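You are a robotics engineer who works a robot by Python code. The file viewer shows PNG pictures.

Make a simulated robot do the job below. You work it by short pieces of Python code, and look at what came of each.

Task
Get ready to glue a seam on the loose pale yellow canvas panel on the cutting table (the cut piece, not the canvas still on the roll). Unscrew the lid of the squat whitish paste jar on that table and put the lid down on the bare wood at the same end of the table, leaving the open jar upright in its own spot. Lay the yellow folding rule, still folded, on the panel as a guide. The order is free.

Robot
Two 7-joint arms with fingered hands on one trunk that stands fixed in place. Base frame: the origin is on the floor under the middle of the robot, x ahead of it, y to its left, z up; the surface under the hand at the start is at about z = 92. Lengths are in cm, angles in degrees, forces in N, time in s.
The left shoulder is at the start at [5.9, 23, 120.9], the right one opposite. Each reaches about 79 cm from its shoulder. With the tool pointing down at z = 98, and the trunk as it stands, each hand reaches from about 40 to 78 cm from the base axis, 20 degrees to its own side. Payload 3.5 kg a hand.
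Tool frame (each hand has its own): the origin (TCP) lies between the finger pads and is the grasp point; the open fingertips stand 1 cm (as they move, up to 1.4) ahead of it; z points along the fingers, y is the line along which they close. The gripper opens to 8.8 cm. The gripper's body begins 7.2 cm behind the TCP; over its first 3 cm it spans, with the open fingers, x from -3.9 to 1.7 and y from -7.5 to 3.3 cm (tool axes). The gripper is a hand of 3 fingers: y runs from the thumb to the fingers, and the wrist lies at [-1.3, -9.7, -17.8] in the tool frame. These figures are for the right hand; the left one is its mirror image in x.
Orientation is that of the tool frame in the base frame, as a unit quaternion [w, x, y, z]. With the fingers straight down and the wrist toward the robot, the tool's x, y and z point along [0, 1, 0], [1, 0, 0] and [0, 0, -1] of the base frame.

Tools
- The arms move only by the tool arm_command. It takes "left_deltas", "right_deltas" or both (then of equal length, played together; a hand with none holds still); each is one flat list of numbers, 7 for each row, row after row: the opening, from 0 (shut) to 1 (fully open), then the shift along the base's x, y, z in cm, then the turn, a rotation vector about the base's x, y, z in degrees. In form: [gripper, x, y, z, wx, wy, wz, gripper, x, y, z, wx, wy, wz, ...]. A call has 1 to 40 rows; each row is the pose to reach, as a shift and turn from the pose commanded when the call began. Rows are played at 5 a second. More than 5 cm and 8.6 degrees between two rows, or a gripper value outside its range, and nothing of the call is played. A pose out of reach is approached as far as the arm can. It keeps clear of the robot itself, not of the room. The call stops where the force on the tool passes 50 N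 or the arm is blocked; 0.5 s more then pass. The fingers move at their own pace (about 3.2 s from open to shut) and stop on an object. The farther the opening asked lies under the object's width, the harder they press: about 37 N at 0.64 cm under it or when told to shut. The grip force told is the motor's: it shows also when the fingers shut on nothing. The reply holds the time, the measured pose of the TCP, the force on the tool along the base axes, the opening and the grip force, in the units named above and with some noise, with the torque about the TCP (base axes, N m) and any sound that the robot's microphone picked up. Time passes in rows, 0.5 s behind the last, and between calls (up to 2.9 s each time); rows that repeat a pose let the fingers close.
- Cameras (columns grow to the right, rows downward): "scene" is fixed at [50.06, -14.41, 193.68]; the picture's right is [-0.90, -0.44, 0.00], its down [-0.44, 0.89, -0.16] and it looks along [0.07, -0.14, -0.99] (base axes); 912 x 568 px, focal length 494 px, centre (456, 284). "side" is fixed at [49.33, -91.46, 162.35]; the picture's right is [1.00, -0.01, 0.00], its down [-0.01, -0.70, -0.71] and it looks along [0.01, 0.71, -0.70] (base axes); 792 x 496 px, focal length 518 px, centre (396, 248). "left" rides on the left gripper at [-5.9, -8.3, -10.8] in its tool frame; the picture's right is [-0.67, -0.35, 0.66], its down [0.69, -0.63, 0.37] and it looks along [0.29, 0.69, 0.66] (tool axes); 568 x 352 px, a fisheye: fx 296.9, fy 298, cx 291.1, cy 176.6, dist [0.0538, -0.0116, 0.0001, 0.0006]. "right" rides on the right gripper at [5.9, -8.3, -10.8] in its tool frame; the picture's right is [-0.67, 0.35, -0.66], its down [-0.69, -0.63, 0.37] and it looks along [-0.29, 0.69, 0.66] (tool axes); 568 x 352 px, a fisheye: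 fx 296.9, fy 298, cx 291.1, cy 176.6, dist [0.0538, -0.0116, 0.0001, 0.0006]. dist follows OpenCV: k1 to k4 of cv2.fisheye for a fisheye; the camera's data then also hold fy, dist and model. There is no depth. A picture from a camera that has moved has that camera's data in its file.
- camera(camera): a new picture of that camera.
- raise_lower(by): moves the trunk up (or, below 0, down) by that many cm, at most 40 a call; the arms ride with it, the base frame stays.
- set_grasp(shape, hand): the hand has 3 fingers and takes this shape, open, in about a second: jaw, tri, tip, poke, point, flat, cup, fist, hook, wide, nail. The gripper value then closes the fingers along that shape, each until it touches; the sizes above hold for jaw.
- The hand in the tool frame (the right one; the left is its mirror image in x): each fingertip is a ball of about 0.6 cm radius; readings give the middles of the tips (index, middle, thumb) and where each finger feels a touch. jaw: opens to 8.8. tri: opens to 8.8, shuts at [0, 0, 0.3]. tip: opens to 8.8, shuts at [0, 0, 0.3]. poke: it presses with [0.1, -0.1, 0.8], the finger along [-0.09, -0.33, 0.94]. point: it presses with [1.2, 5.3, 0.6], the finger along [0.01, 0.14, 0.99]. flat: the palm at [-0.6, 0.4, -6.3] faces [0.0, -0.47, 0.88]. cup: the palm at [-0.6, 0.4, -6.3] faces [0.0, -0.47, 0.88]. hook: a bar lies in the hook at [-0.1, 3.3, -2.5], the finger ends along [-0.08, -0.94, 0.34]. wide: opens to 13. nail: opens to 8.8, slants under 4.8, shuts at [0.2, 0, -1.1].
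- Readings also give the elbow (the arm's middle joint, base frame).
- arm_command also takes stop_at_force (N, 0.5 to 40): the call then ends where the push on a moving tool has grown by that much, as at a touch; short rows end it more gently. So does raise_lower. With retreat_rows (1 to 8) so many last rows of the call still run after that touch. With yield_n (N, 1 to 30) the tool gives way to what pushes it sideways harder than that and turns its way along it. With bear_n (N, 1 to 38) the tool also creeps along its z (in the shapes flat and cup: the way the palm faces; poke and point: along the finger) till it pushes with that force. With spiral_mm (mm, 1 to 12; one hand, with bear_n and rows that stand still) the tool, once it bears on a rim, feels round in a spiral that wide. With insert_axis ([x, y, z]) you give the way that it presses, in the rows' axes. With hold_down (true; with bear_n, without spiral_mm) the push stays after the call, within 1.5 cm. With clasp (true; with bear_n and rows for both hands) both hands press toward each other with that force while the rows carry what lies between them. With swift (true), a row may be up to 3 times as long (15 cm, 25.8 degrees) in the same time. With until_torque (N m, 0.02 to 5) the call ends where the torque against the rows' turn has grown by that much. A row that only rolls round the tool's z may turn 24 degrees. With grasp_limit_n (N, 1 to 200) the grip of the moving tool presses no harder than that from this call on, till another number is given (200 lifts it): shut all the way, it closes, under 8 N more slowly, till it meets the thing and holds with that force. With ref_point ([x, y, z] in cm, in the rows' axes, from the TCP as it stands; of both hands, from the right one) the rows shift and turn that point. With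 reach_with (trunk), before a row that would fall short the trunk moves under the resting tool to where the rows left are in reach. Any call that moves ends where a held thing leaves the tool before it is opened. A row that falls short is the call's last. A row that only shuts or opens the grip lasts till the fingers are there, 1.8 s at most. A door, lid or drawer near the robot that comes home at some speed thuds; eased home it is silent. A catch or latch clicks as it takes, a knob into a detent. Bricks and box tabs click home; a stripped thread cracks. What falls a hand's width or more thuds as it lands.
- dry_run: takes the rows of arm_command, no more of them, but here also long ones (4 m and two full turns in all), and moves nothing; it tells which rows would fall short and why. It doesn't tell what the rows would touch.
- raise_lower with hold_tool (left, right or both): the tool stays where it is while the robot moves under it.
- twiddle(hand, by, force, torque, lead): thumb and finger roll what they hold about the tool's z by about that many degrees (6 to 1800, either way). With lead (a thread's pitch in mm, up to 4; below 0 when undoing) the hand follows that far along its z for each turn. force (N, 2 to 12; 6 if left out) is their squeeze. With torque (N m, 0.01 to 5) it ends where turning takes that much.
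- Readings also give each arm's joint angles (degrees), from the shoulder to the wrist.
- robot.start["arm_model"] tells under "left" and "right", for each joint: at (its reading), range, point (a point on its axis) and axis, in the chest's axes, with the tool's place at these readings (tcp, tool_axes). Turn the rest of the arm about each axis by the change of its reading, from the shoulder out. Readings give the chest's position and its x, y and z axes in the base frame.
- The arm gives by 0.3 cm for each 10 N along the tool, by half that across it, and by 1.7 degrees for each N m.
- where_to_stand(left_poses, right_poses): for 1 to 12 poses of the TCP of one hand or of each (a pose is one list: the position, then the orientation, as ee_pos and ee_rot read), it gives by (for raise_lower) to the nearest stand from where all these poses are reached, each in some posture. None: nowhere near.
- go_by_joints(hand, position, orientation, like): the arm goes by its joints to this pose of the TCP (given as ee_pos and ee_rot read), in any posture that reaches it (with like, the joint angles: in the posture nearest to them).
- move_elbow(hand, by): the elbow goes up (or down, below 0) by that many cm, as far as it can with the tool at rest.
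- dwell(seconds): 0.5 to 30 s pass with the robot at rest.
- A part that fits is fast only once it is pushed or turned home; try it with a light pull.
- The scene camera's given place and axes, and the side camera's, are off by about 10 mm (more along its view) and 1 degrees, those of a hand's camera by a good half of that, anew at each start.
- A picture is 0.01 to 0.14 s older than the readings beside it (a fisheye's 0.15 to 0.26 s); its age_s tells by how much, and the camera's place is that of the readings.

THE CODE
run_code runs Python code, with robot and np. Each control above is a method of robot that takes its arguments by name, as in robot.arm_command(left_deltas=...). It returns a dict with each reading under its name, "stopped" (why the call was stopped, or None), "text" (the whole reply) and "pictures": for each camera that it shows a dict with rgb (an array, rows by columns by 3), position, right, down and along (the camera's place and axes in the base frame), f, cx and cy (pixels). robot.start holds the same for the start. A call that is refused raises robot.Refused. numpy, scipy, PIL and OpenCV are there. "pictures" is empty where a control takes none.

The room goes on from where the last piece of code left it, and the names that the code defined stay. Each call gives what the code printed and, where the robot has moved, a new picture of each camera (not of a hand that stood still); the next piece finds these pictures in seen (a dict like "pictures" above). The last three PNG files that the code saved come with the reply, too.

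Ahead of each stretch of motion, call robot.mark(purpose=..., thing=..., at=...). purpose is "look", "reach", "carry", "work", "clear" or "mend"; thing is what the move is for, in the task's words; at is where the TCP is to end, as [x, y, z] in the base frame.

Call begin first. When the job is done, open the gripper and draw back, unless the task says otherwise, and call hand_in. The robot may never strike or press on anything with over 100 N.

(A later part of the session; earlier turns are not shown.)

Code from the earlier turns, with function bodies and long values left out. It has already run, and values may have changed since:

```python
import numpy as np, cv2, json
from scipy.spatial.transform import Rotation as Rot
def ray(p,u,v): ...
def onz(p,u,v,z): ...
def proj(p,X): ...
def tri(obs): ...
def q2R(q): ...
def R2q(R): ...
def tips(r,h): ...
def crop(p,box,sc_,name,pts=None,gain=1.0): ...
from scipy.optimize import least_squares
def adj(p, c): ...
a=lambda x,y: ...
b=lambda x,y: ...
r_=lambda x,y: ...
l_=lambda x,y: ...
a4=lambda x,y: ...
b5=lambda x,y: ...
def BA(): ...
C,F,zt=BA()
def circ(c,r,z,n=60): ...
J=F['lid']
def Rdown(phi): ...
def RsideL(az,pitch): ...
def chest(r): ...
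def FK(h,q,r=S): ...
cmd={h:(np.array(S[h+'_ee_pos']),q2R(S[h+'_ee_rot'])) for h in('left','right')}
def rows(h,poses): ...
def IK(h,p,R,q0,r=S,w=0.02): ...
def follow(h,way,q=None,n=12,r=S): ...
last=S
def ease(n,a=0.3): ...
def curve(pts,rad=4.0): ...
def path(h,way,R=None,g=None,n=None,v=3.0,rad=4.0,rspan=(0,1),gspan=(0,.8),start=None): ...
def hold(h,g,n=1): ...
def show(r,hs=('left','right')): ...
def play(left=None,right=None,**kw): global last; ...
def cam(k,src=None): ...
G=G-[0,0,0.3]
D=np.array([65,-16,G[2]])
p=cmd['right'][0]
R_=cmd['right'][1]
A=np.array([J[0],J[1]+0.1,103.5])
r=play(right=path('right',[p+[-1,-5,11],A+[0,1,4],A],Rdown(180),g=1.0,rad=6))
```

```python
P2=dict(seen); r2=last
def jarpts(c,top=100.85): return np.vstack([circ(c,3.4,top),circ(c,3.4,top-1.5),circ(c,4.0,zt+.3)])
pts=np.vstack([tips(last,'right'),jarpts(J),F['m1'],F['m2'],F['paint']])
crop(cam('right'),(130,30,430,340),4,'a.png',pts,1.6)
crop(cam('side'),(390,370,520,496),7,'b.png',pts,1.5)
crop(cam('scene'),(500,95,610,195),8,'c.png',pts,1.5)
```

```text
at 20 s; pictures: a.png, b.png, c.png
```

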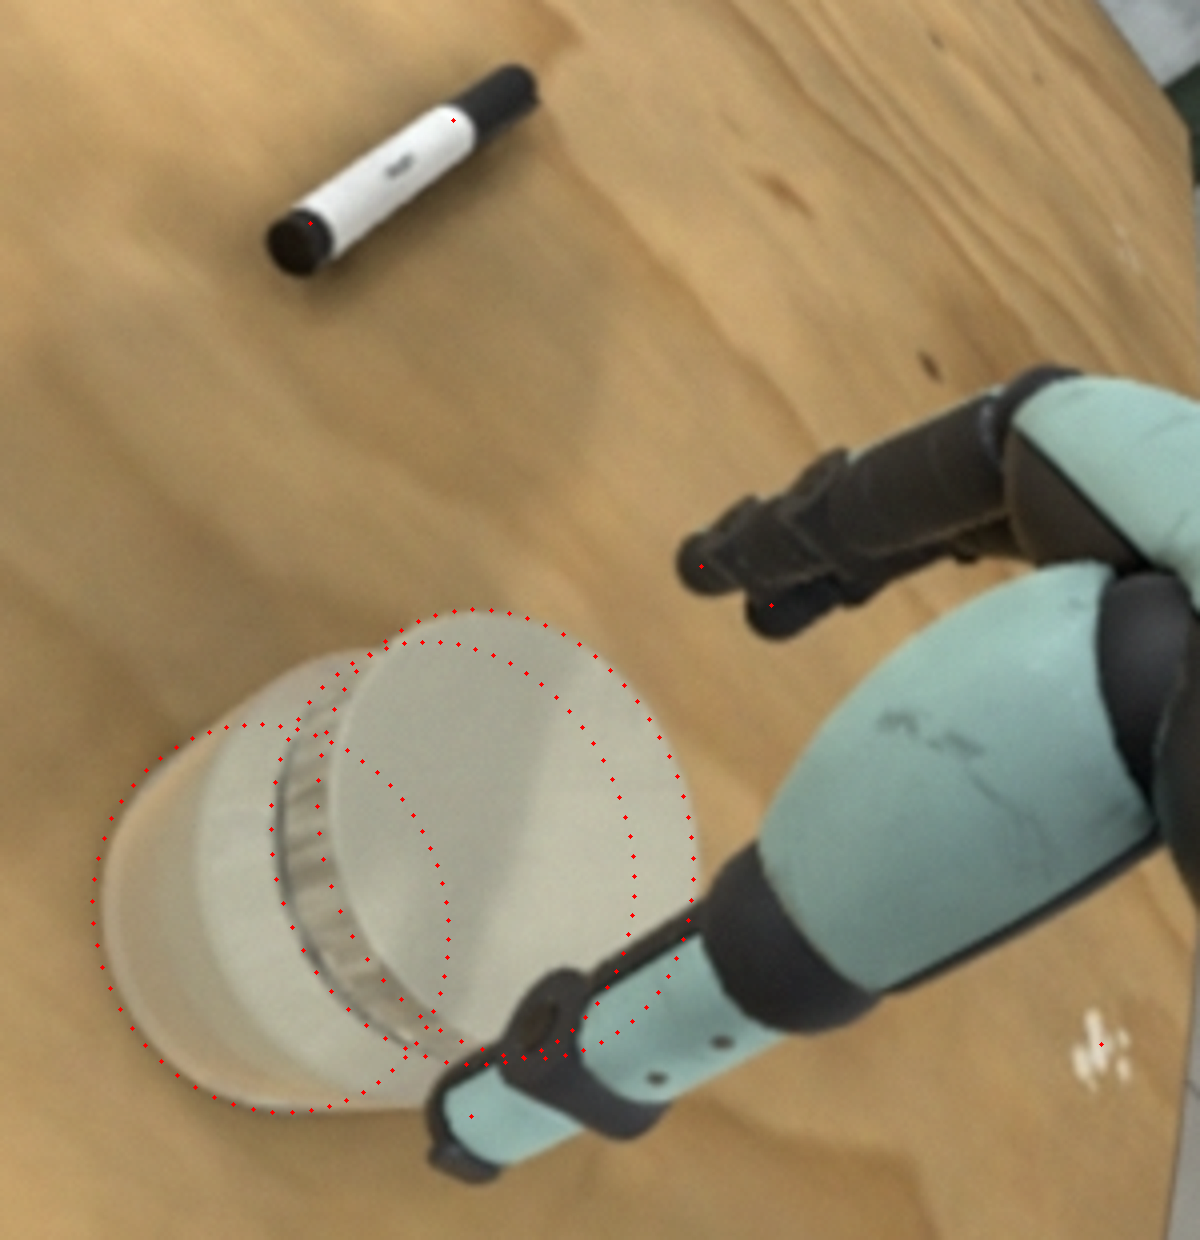

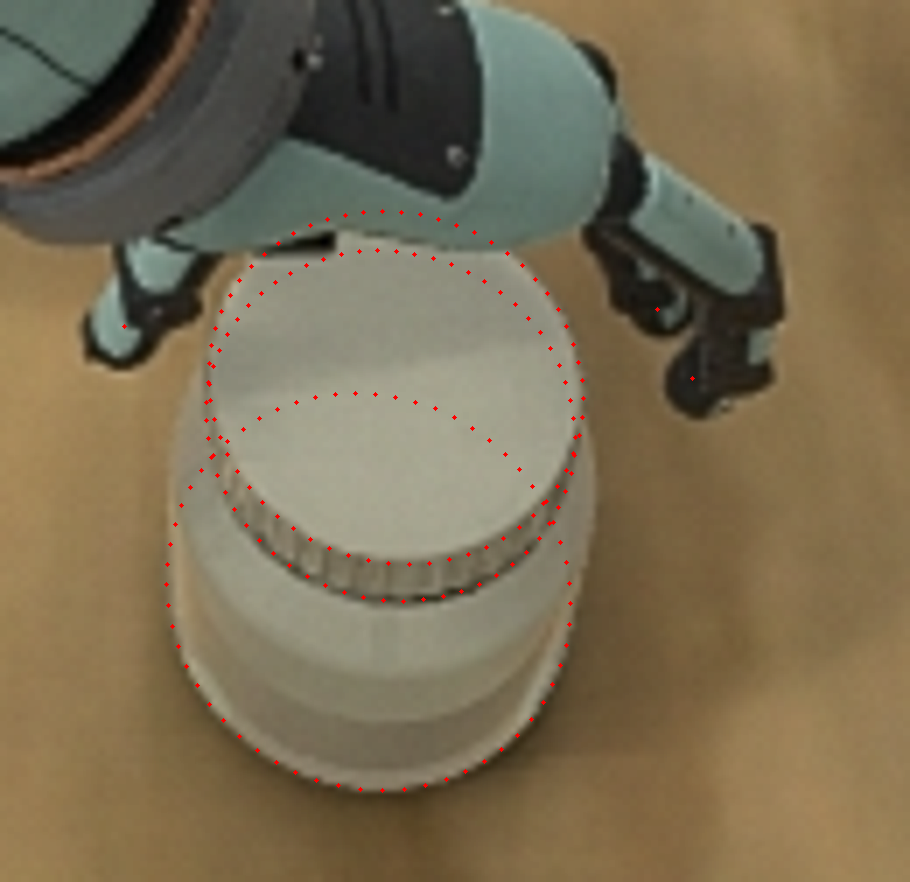

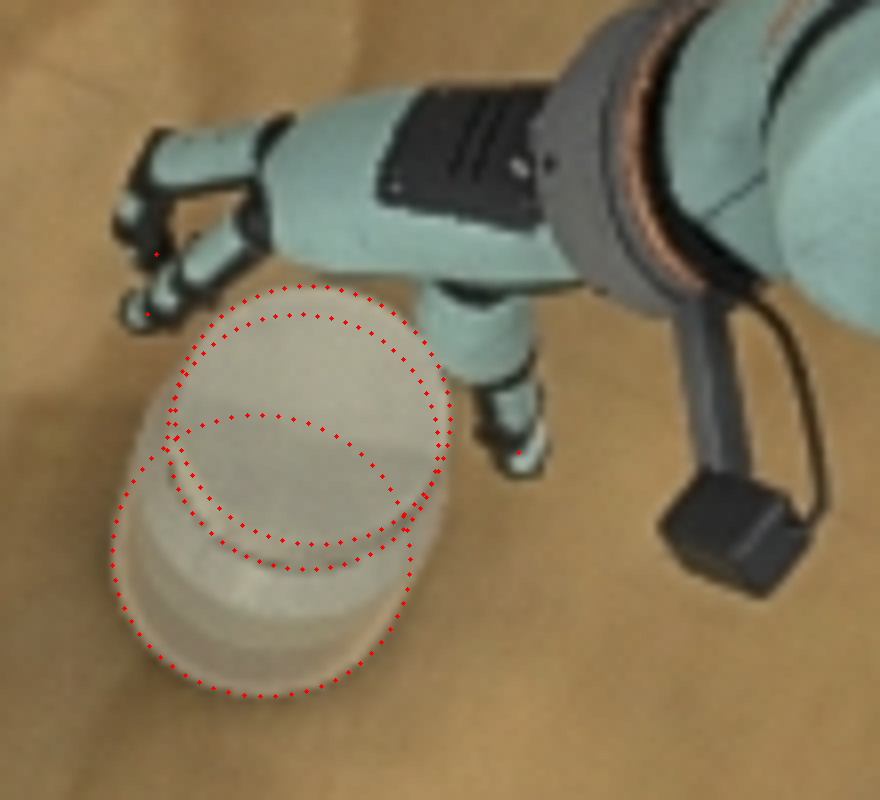

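```python
def sync(h): cmd[h]=(np.array(last[h+'_ee_pos']),q2R(last[h+'_ee_rot']))
sync('right')
GJ=np.array([55.12,-60.03,100.42])
robot.mark(purpose='reach',thing='lid of the paste jar',at=GJ.tolist())
ps=path('right',[GJ],Rdown(180),n=4)
r=play(right=ps+[(0.6,GJ,Rdown(180))],grasp_limit_n=200)
print(r['right_ee_rot'])
```

```text
t 22.8 stopped None
  right {'ee_pos': [54.96, -59.91, 100.38], 'wrist_force': [-1.7, 0.3, -0.7], 'wrist_torque': [-0.04, 0.0, -0.01], 'width': 5.01, 'gripper_force': 29.4, 'fingertips': [[0.64, 3.6, 0.38], [-0.89, 3.57, 0.28], [0.11, -3.62, 0.28]], 'touch': [[0.44, 3.29, 0.33], [-0.81, 3.25, 0.3], [-0.07, -3.37, 0.21]], 'joint angles': [40.7, 66.3, 2.2, 57.8, 91.9, -87.9, 6.9], 'elbow': [19.86, -49.87, 111.03], "joints allow a turn about the tool's z of": [110.0, -30.0]}
   {}
[-0.002, 0.709, 0.705, 0.001]
at 23 s; pictures: scene, right, side
```

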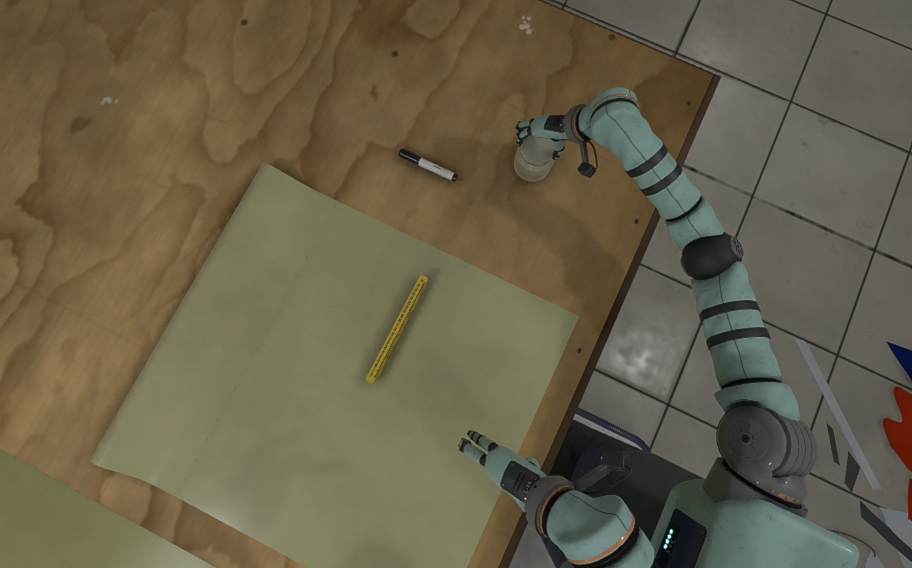

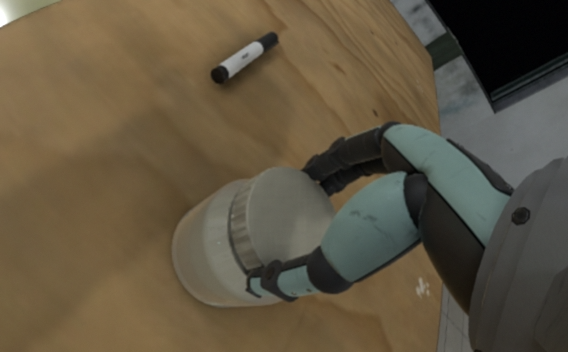

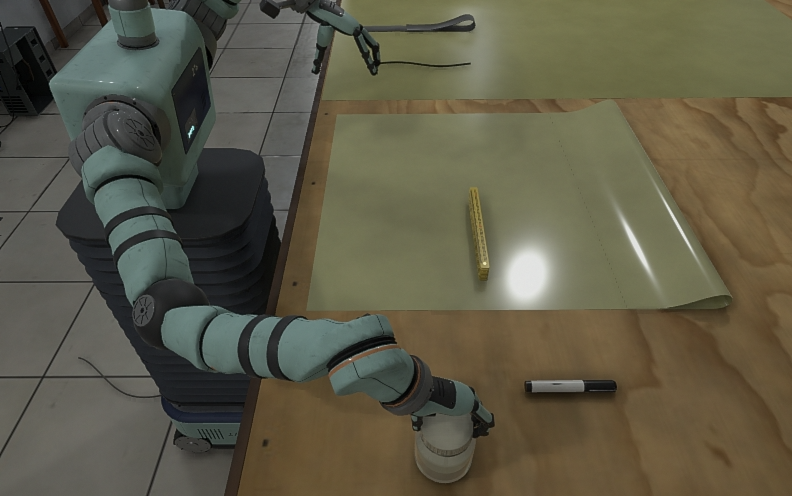

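```python
P3=dict(seen); r3=last
def touches(r,h): return np.array(r[h+'_ee_pos'])+np.array([t for t in r[h+'_touch'] if t is not None])@q2R(r[h+'_ee_rot']).T
pts=np.vstack([touches(last,'right'),jarpts(J)[::2]])
crop(cam('right'),(160,130,400,330),5,'a.png',pts,1.6)
crop(cam('side'),(390,370,520,496),7,'b.png',pts,1.5)
W=np.array([45.,-15.]); RL=RsideL(-98,28); GL=np.array([*W,95.3]); zh=np.array([*RL[:2,2],0]); zh/=np.linalg.norm(zh)
PL=GL-10*zh+[0,0,2.5]
print(PL)
print(robot.dry_run(left_deltas=rows('left',[(1,PL,RL),(1,PL,RL),(1,PL,RL)]+[(1,GL,RL)]*10),right_deltas=rows('right',[(.6,GJ+[0,0,4],Rdown(180)),(.6,[*W,104.4],Rdown(195)),(.6,[*W,100.4],Rdown(195))]+[(.6,[*W,100.4],Rdown(f)) for f in range(195,331,15)]))['text'])
for q,e in follow('left',[(PL,RL),(GL,RL)]): print(q.round(),e,FK('left',q)[2][[3,5]].round())
print(GL+RL@[-5.9,-8.3,-10.8],np.array([*W,100.4])+Rdown(195)@[5.9,-8.3,-10.8])
```

```text
[46.39173101 -5.09731931 97.8       ]
every row is in reach
left fingertips at the last pose, as now bent (base frame): [[49.6, -16.0, 95.9], [49.7, -15.5, 94.6], [39.8, -14.3, 95.4]]
right fingertips at the last pose, as now bent (base frame): [[41.5, -13.6, 100.2], [42.3, -12.3, 100.3], [48.0, -16.8, 100.3]]
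[ 60.  46. -67. 112.  35. -31. 123.] 0.03877649035209236 [[ 29.  39. 107.]
 [ 39.  12. 105.]]
[ 58.  26. -66. 102.  28. -40. 127.] 0.003238952252404697 [[ 31.  30. 102.]
 [ 38.   2. 103.]]
[ 37.72241352  -7.14475726 105.57968368] [ 35.45578328 -11.4492357  111.2       ]
at 23 s; pictures: scene, side, a.png, b.png
```

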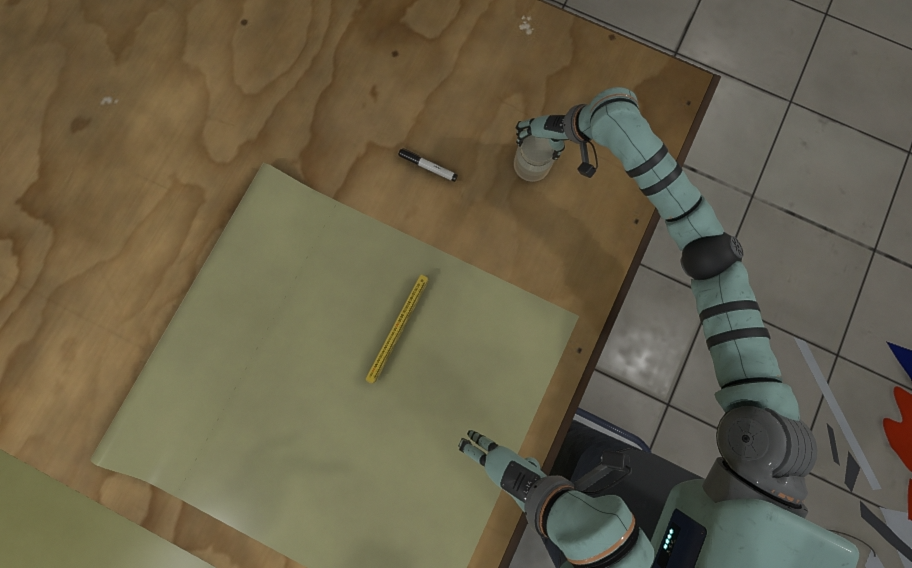

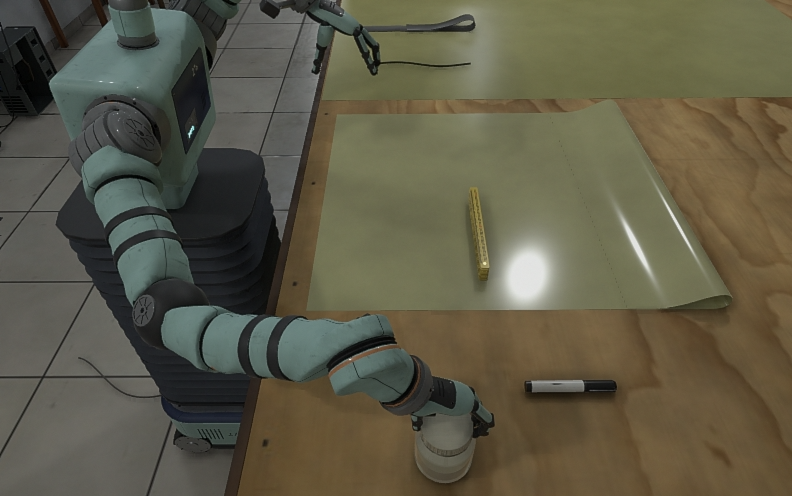

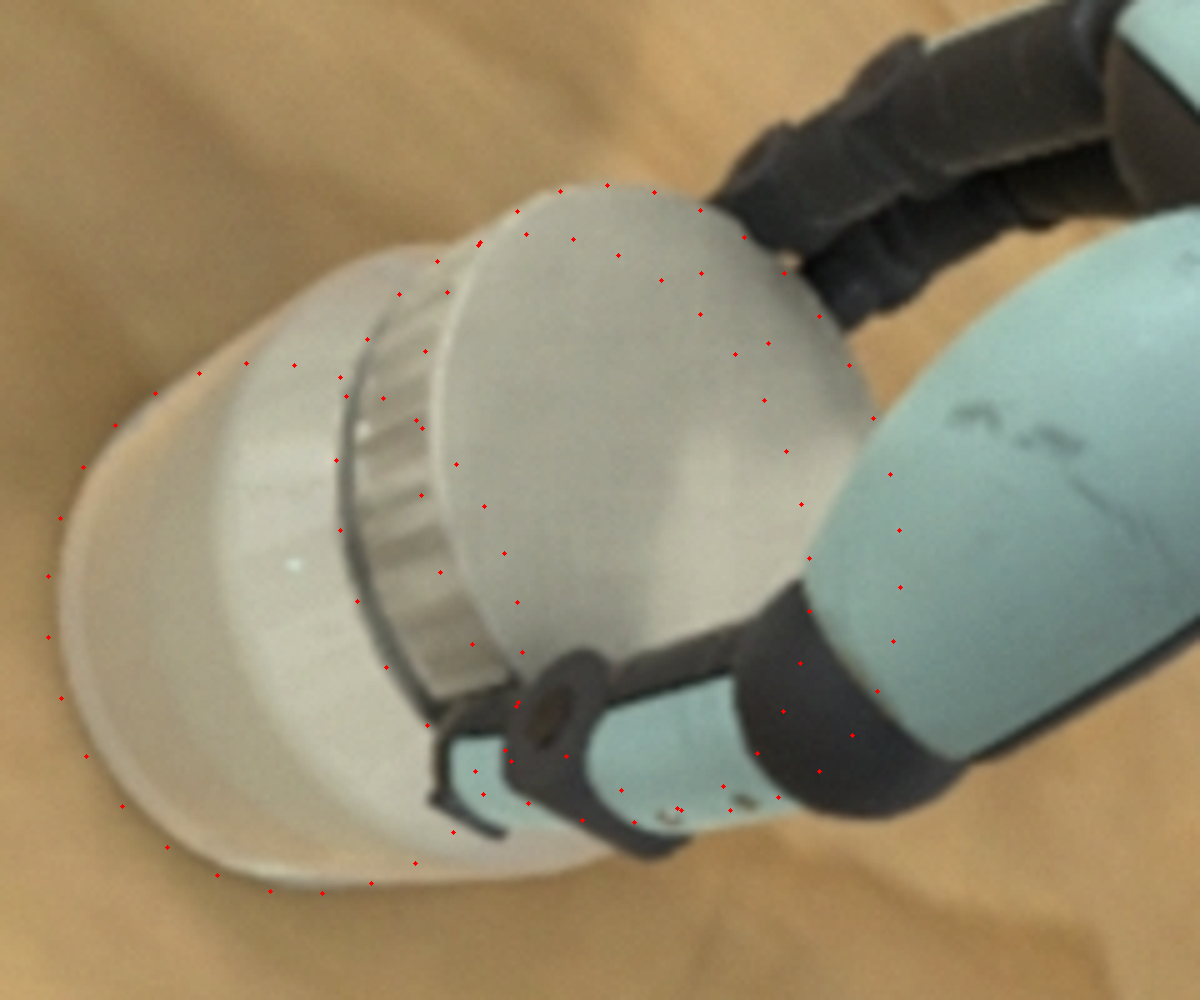

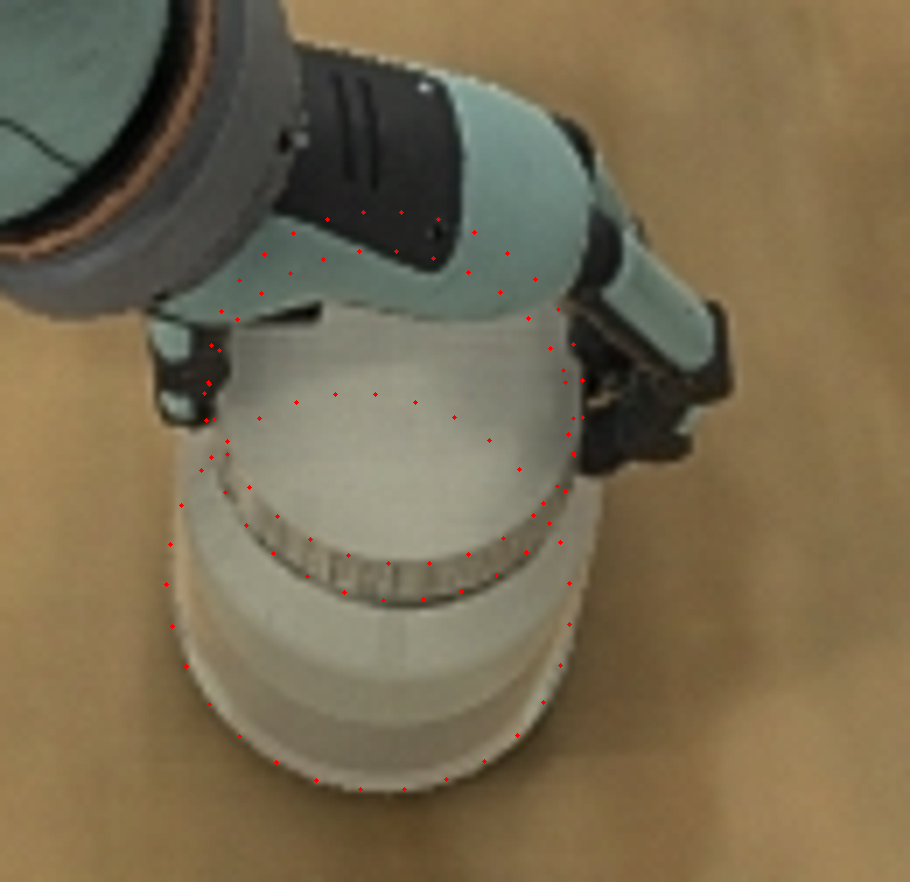

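```python
WR=np.array([*W,GJ[2]]); PH0=197
robot.mark(purpose='carry',thing='paste jar, to where the left hand can hold it',at=WR.tolist())
r=robot.set_grasp(shape='wide',hand='left'); show(r,['left'])
n=28
pr=path('right',[GJ+[0,0,4.5],WR+[0,0,4.5],WR+[0,0,0.9]],Rdown(PH0),n=n,rspan=(.15,.85))
pl=path('left',[[45,-2,108],PL],RL,n=n,rspan=(0,.92),rad=8)
r=play(left=pl,right=pr)
```

```text
t 23.7 stopped None
  left {'ee_pos': [40.16, -6.47, 122.65], 'wrist_force': [0.0, 0.5, -0.4], 'wrist_torque': [-0.03, -0.03, -0.02], 'width': 12.87, 'gripper_force': 0.1, 'fingertips': [[-0.5, 6.92, -1.15], [0.95, 6.96, -0.98], [0.03, -7.06, -1.19]], 'joint angles': [134.6, 36.4, -79.7, 100.7, 127.7, -106.3, 127.5], 'elbow': [28.49, 23.81, 141.02]}
   {}
t 30.6 stopped None
  left {'ee_pos': [46.14, -4.92, 97.96], 'wrist_force': [-0.5, 0.4, 1.1], 'wrist_torque': [-0.04, 0.01, -0.02], 'width': 12.99, 'gripper_force': 0.0, 'fingertips': [[-0.51, 7.02, -1.2], [0.9, 7.06, -1.06], [-0.01, -7.1, -1.32]], 'joint angles': [57.4, 46.0, -64.0, 113.8, 36.7, -32.5, 120.7], 'elbow': [28.55, 39.53, 106.47], "joints allow a turn about the tool's z of": [360.0, -120.0]}
  right {'ee_pos': [44.91, -14.81, 101.63], 'wrist_force': [0.1, 0.1, -2.5], 'wrist_torque': [-0.01, 0.03, 0.02], 'width': 5.56, 'gripper_force': 32.6, 'fingertips': [[0.53, 3.33, 0.36], [-0.93, 3.63, 0.31], [-0.02, -3.65, 0.27]], 'touch': [[0.45, 3.19, 0.42], [-0.95, 3.29, 0.27], [0.0, -3.35, 0.18]], 'joint angles': [53.7, 54.8, -35.1, 129.6, 87.1, -110.7, 88.6], 'elbow': [26.39, -44.37, 109.15], "joints allow a turn about the tool's z of": [50.0, -120.0]}
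   {}
at 31 s; pictures: scene, right, left, side
```

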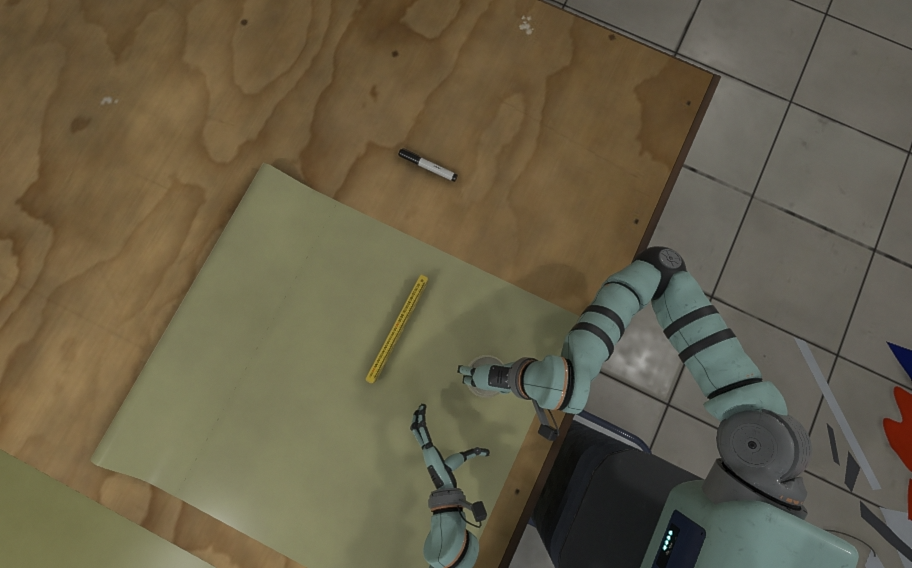

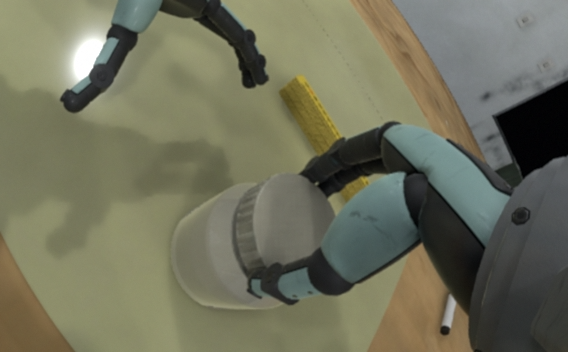

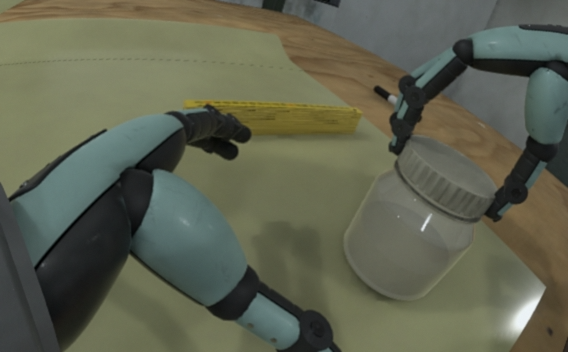

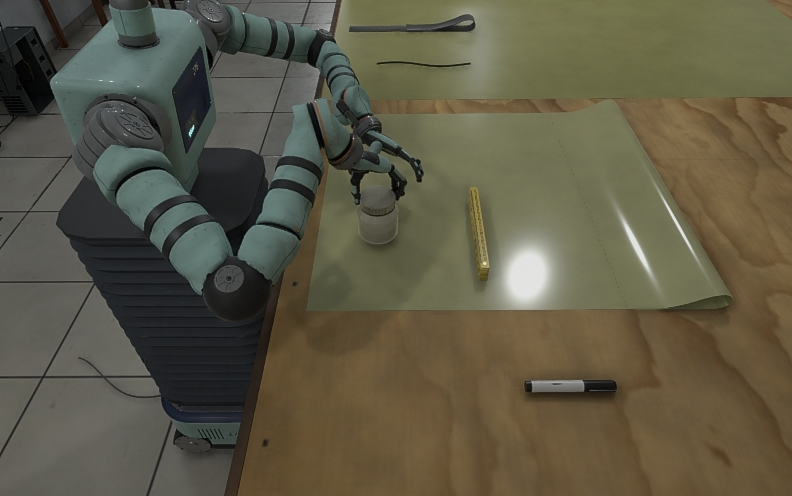

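```python
P4=dict(seen); r4=last
def pose(r,h): return np.array(r[h+'_ee_pos']),q2R(r[h+'_ee_rot'])
p3,R3=pose(r3,'right'); p4,R4=pose(last,'right')
jp=(jarpts(J+[0.05,-0.05,0])-p3)@R3@R4.T+p4
pts=np.vstack([touches(last,'right'),jp[::2],tips(last,'left')])
crop(cam('right'),(160,130,400,330),5,'a.png',pts,1.6)
crop(cam('left'),(330,100,540,320),5,'b.png',pts,1.7)
crop(cam('side'),(340,150,440,260),8,'c.png',pts,1.5)
```

```text
at 31 s; pictures: a.png, b.png, c.png
```

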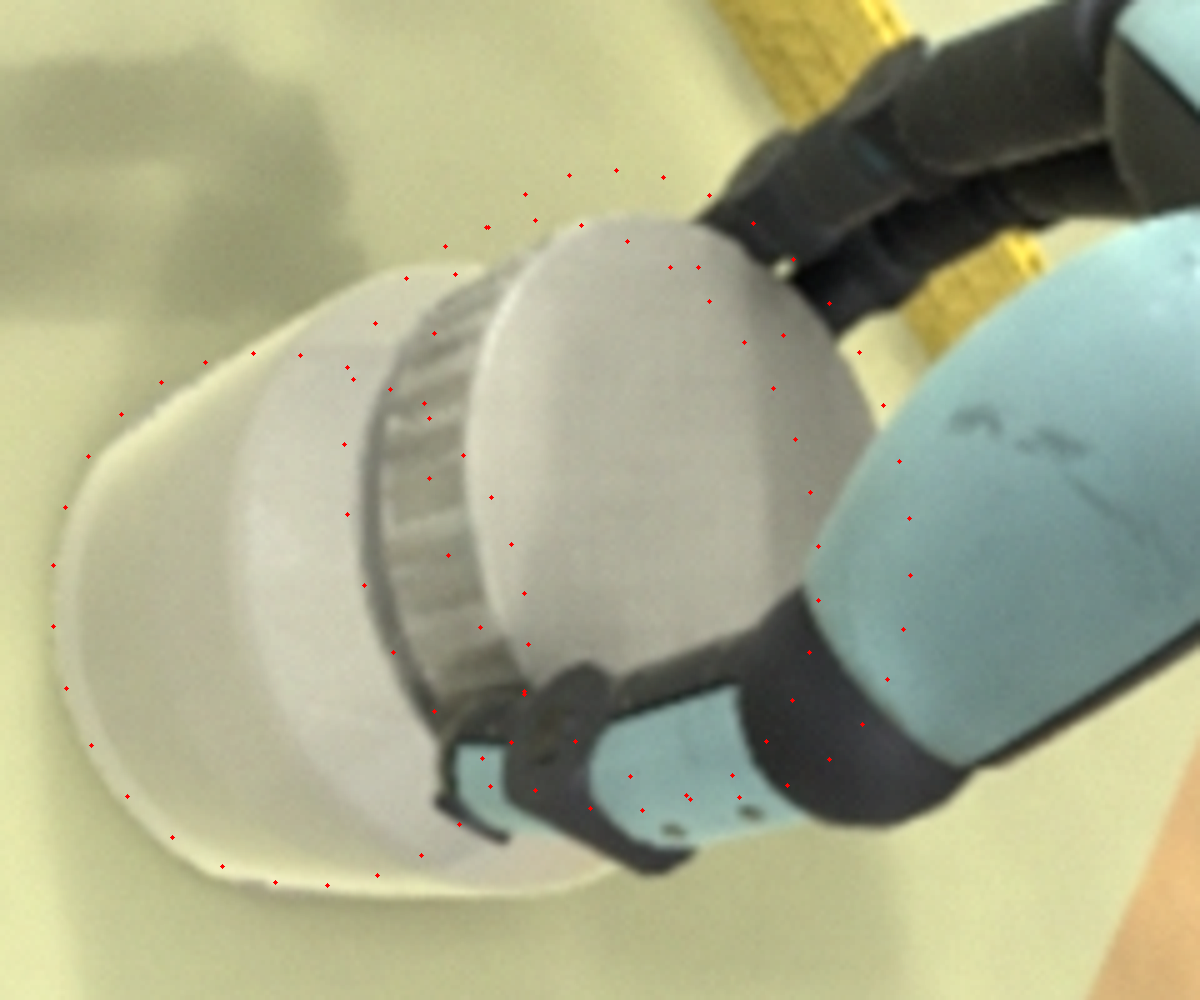

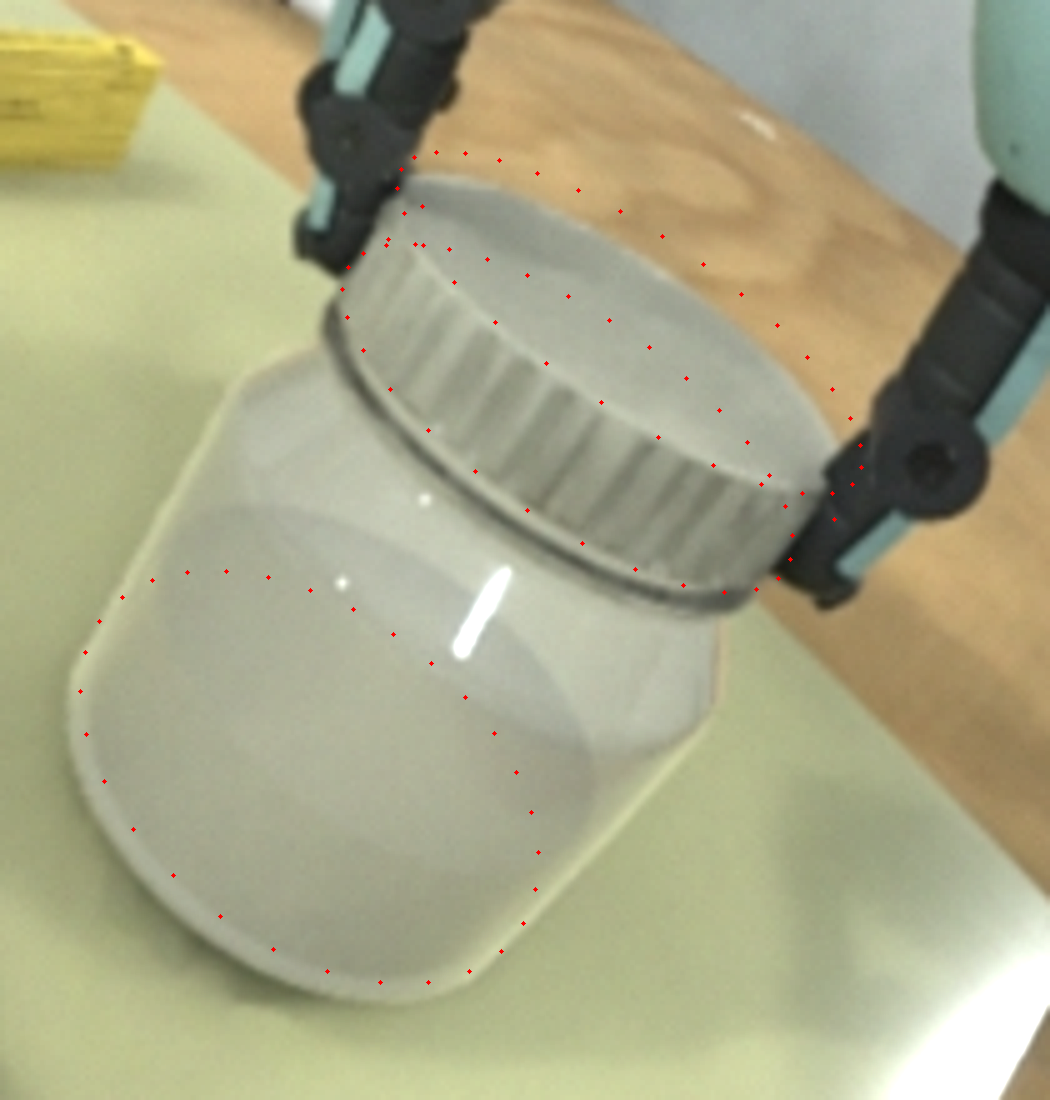

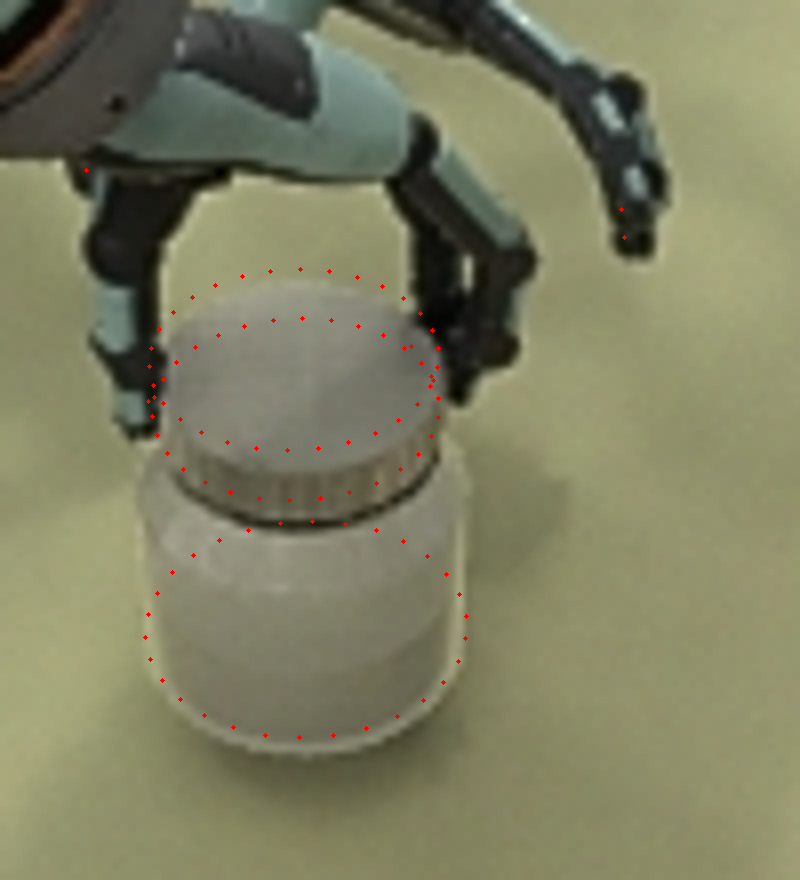

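```python
def fitjar(obs,c0,tilt=True,free=('left','side'),prior=3.0):
    # obs: (name, camera, radius, depth below the top, pixels)
    def f(x):
        Rj=Rot.from_rotvec(np.radians([x[3],x[4],0])).as_matrix(); o=[]
        for k,p,rad,dz,uv in obs:
            c=proj(p,x[:3]+circ([0,0],rad,-dz,720)@Rj.T)
            if k in free: i=free.index(k); c=c+x[5+2*i:7+2*i]
            for q in uv:
                j=np.argmin(np.linalg.norm(c-q,axis=1)); t=c[(j+1)%720]-c[j-1]; t/=np.linalg.norm(t); d=q-c[j]; o.append((d[0]*t[1]-d[1]*t[0])/.5)
        return np.concatenate([o,x[5:]/prior,x[3:5]/(20 if tilt else .01)])
    s=least_squares(f,np.concatenate([c0,np.zeros(2+2*len(free))]),diff_step=None); return s.x,np.sqrt(np.mean(s.fun**2))
px=lambda o,s,L:np.array(L)/s+o
o4=[('right',cam('right',P4),3.33,0,px((160,130),5,[(640,215),(560,245),(500,315),(470,420),(472,520),(495,610),(760,257),(830,335),(870,415)])),
('right',cam('right',P4),3.97,8.5,px((160,130),5,[(88,470),(60,560),(55,650),(85,750),(140,830),(200,872)])),
('left',cam('left',P4),3.33,0,px((330,100),5,[(430,174),(520,195),(650,258),(760,350),(830,435),(790,490),(700,460),(600,402),(500,325),(420,245)])),
('left',cam('left',P4),3.97,8.5,px((330,100),5,[(68,700),(100,810),(190,915),(300,985),(400,1002),(470,980)])),
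('side',cam('side',P4),3.33,0,px((340,150),8,[(305,282),(165,385),(300,470),(442,375)])),
('side',cam('side',P4),3.97,8.5,px((340,150),8,[(300,755),(190,715),(420,712)]))]
for ob in (o4,o4[:2]):
    x,e=fitjar(ob,p4+[0,-.4,.4]); print(x.round(2),e,'tool',((x[:3]-p4)@R4).round(2))
o3=[('right',cam('right',P3),3.33,0,px((160,130),5,[(620,183),(540,203),(470,280),(435,400),(440,510),(470,600),(740,238),(830,330),(870,405)])),
('right',cam('right',P3),3.97,8.5,px((160,130),5,[(90,462),(63,550),(62,650),(95,750),(150,820),(220,865)]))]
x,e=fitjar(o3,J); print(x.round(2),e,'tool',((x[:3]-p3)@R3).round(2)); print(R4)
```

```text
[ 45.07 -15.51 102.06   2.35   0.96  -6.09   2.64   1.36   0.37] 1.2289172474604375 tool [-0.72 -0.04 -0.43]
[ 45.17 -15.53 101.94   2.44   1.26   0.     0.     0.     0.  ] 0.6138253482021154 tool [-0.76  0.05 -0.31]
[ 5.5200e+01 -6.0140e+01  1.0081e+02  1.0000e-01  1.4000e-01  0.0000e+00
  0.0000e+00  0.0000e+00  0.0000e+00] 0.8069467204146626 tool [-0.23  0.24 -0.43]
[[-2.84222388e-01  9.58754292e-01  2.80022057e-03]
 [ 9.58758295e-01  2.84222388e-01  4.06322214e-04]
 [-4.06322214e-04  2.80022057e-03 -9.99995997e-01]]
at 31 s; pictures: none, as the robot has not moved
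```

```python
sync('right'); p,R_=cmd['right']
Rl=Rot.from_rotvec(np.radians([-2.4,-1.15,0])).as_matrix()@R_
robot.mark(purpose='carry',thing='paste jar, to where the left hand can hold it',at=(p-[0,0,1.1]).tolist())
r=play(right=[(0.6,p-[0,0,d],Rl) for d in (0.3,0.6,0.8,0.95,1.1,1.2,1.3,1.4,1.5,1.6)],stop_at_force=4)
print(r['right_ee_rot'])
```

```text
t 32.3 stopped stopped in row 6 (right hand): the force on the tool changed by as much as was asked; the commanded pose now lies on the row's line, as far along as the tool got
  right {'ee_pos': [44.94, -14.83, 100.84], 'wrist_force': [-0.3, 0.3, 0.0], 'wrist_torque': [0.0, 0.03, 0.0], 'width': 5.16, 'gripper_force': 25.3, 'fingertips': [[0.42, 3.51, 0.34], [-0.91, 3.63, 0.29], [0.18, -3.6, 0.38]], 'touch': [[0.39, 3.16, 0.37], [-0.92, 3.3, 0.35], [0.12, -3.33, 0.14]], 'joint angles': [53.5, 53.7, -36.5, 130.1, 85.0, -113.0, 89.4], 'elbow': [26.77, -43.58, 108.32], "joints allow a turn about the tool's z of": [50.0, -130.0]}
   {'stopped in row 6 (right hand)': "the force on the tool changed by as much as was asked; the commanded pose now lies on the row's line, as far along as the tool got"}
[0.021, 0.597, 0.802, -0.01]
at 32 s; pictures: scene, right, side
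```

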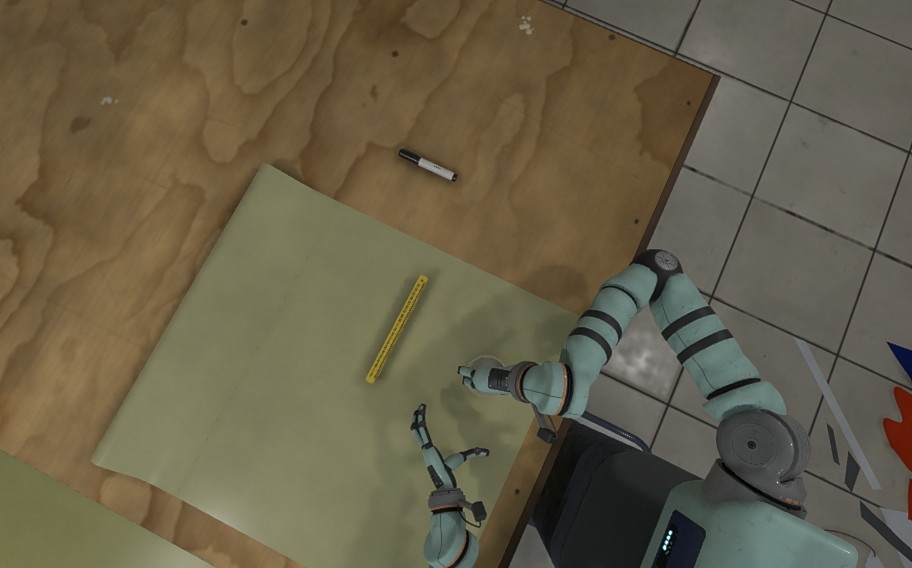

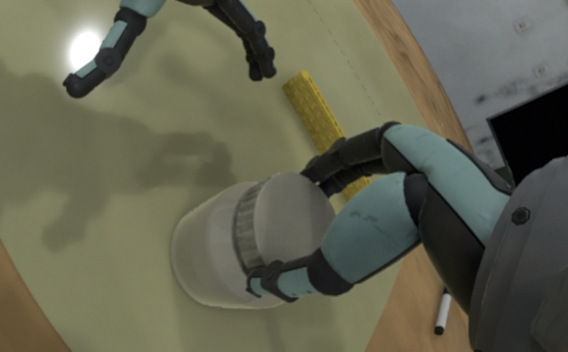

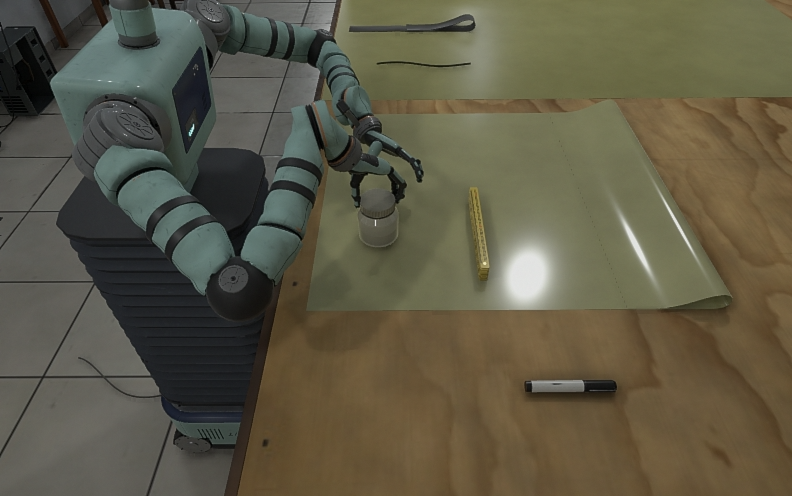

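```python
P5=dict(seen); r5=last
P5['left']=robot.camera(camera='left')['pictures']['left']
J2=np.array([45.2,-15.55])
pts=np.vstack([touches(last,'right'),(np.vstack([circ(J2,3.33,101.05),circ(J2,3.33,99.55),circ(J2,3.97,92.55),circ(J2,3.97,98)]))[::2]])
crop(cam('right',P5),(160,130,400,330),5,'a.png',pts,1.6)
crop(cam('left',P5),(320,110,530,330),5,'b.png',pts,1.7)
crop(cam('side',P5),(340,150,440,260),8,'c.png',pts,1.5)
```

```text
at 32 s; pictures: a.png, b.png, c.png
```

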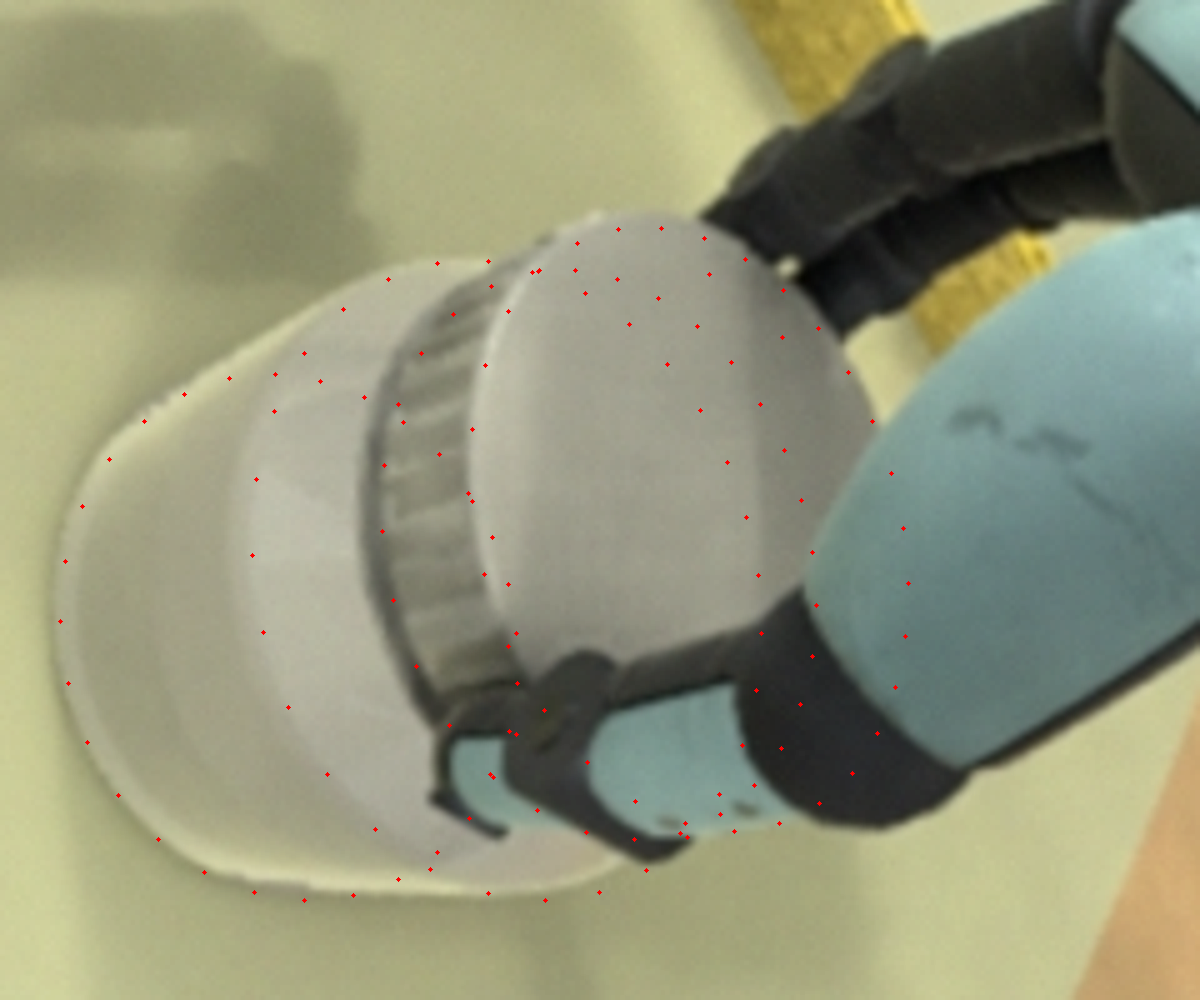

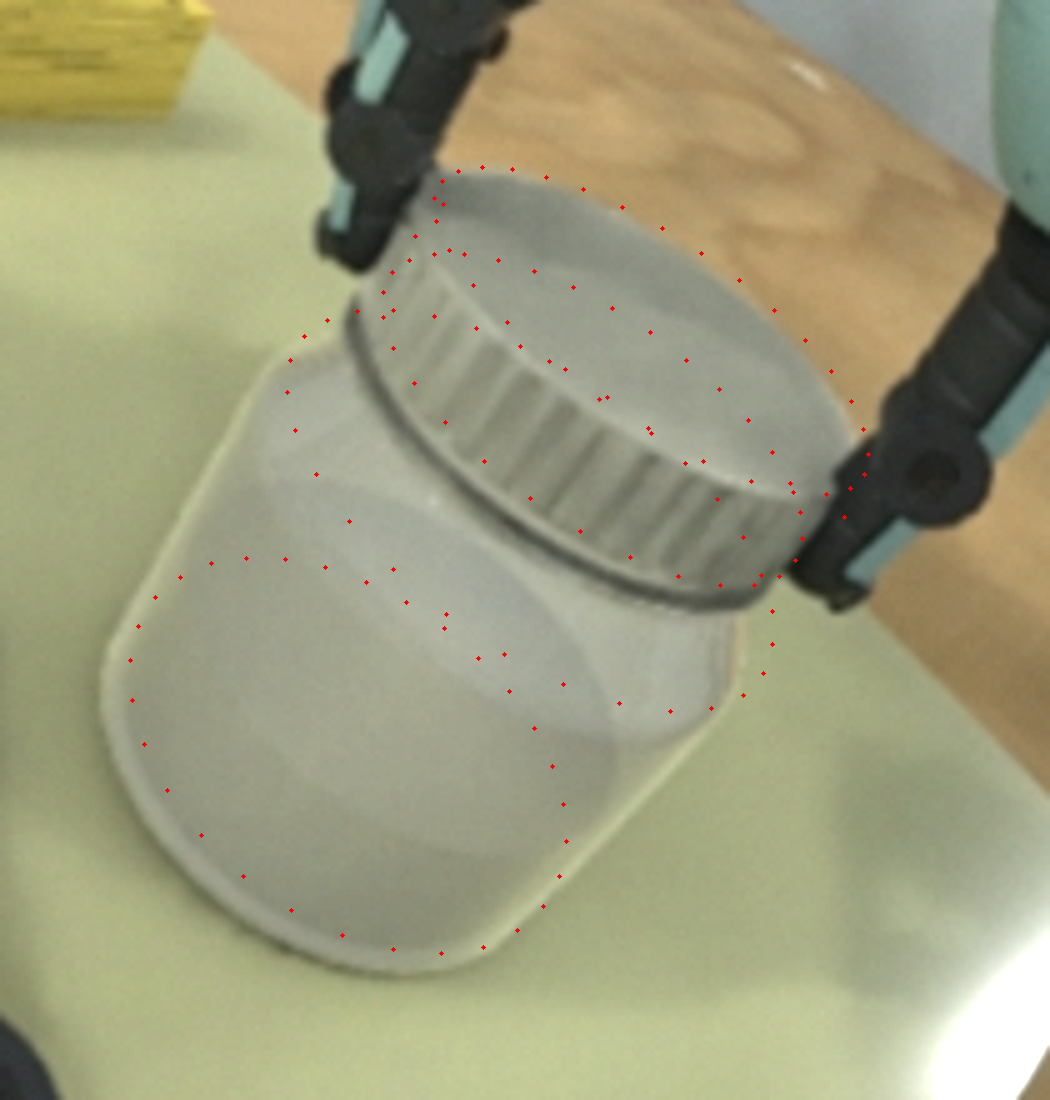

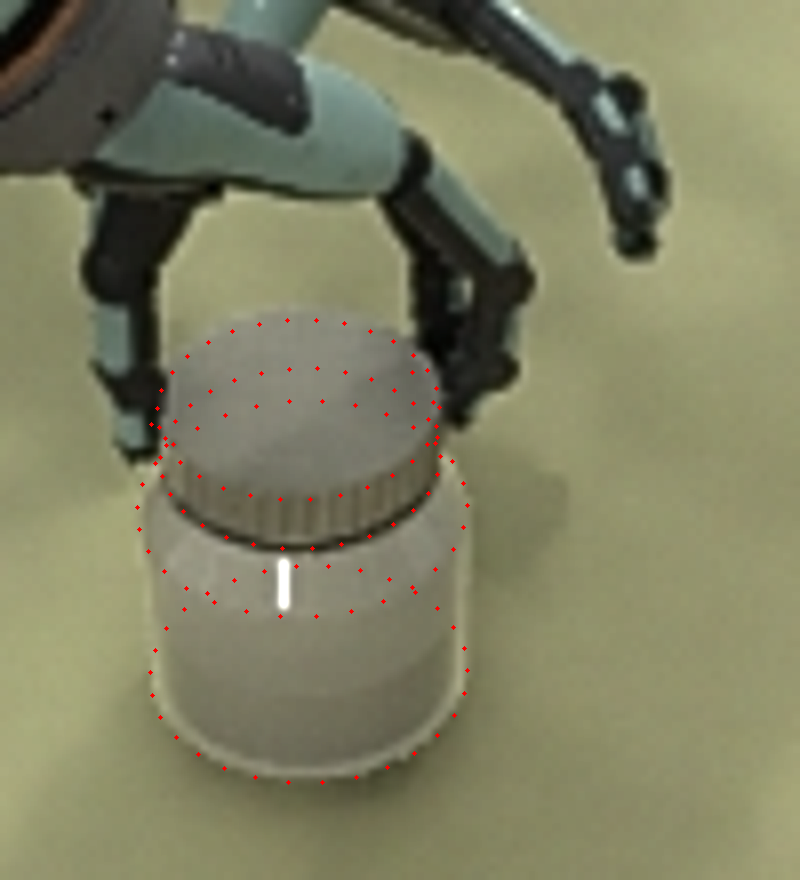

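```python
sync('left')
J2=np.array([45.25,-15.5])
GL=np.array([J2[0]+.1,J2[1],95.4])+0.15*zh
robot.mark(purpose='reach',thing='body of the paste jar',at=GL.tolist())
pl=path('left',[GL-4*zh+[0,0,.3],GL],RL,g=0.85,n=8,gspan=(.4,1))
r=play(left=pl)
show(r,['right'])
```

```text
t 34.4 stopped None
  left {'ee_pos': [45.35, -15.7, 95.39], 'wrist_force': [-0.9, -0.5, 0.2], 'wrist_torque': [0.04, -0.02, 0.03], 'width': 11.19, 'gripper_force': 0.0, 'fingertips': [[-0.51, 5.8, -0.2], [0.88, 6.15, -0.39], [0.05, -5.87, -0.45]], 'joint angles': [57.3, 24.8, -64.2, 101.4, 29.4, -40.9, 123.6], 'elbow': [30.47, 29.98, 101.82], "joints allow a turn about the tool's z of": [330.0, -70.0]}
   {}
t 34.4 stopped None
  right {'ee_pos': [44.94, -14.87, 100.84], 'wrist_force': [-0.5, 1.2, -0.7], 'wrist_torque': [0.05, -0.01, 0.0], 'width': 5.6, 'gripper_force': 20.4, 'fingertips': [[0.63, 3.37, 0.41], [-0.92, 3.6, 0.27], [0.1, -3.68, 0.26]], 'touch': [[0.52, 3.06, 0.41], [-0.82, 3.32, 0.24], [0.01, -3.31, 0.16]], 'joint angles': [53.6, 53.7, -36.5, 130.2, 85.1, -113.1, 89.5], 'elbow': [26.54, -43.5, 108.39]}
   {}
at 34 s; pictures: scene, right, left, side
```

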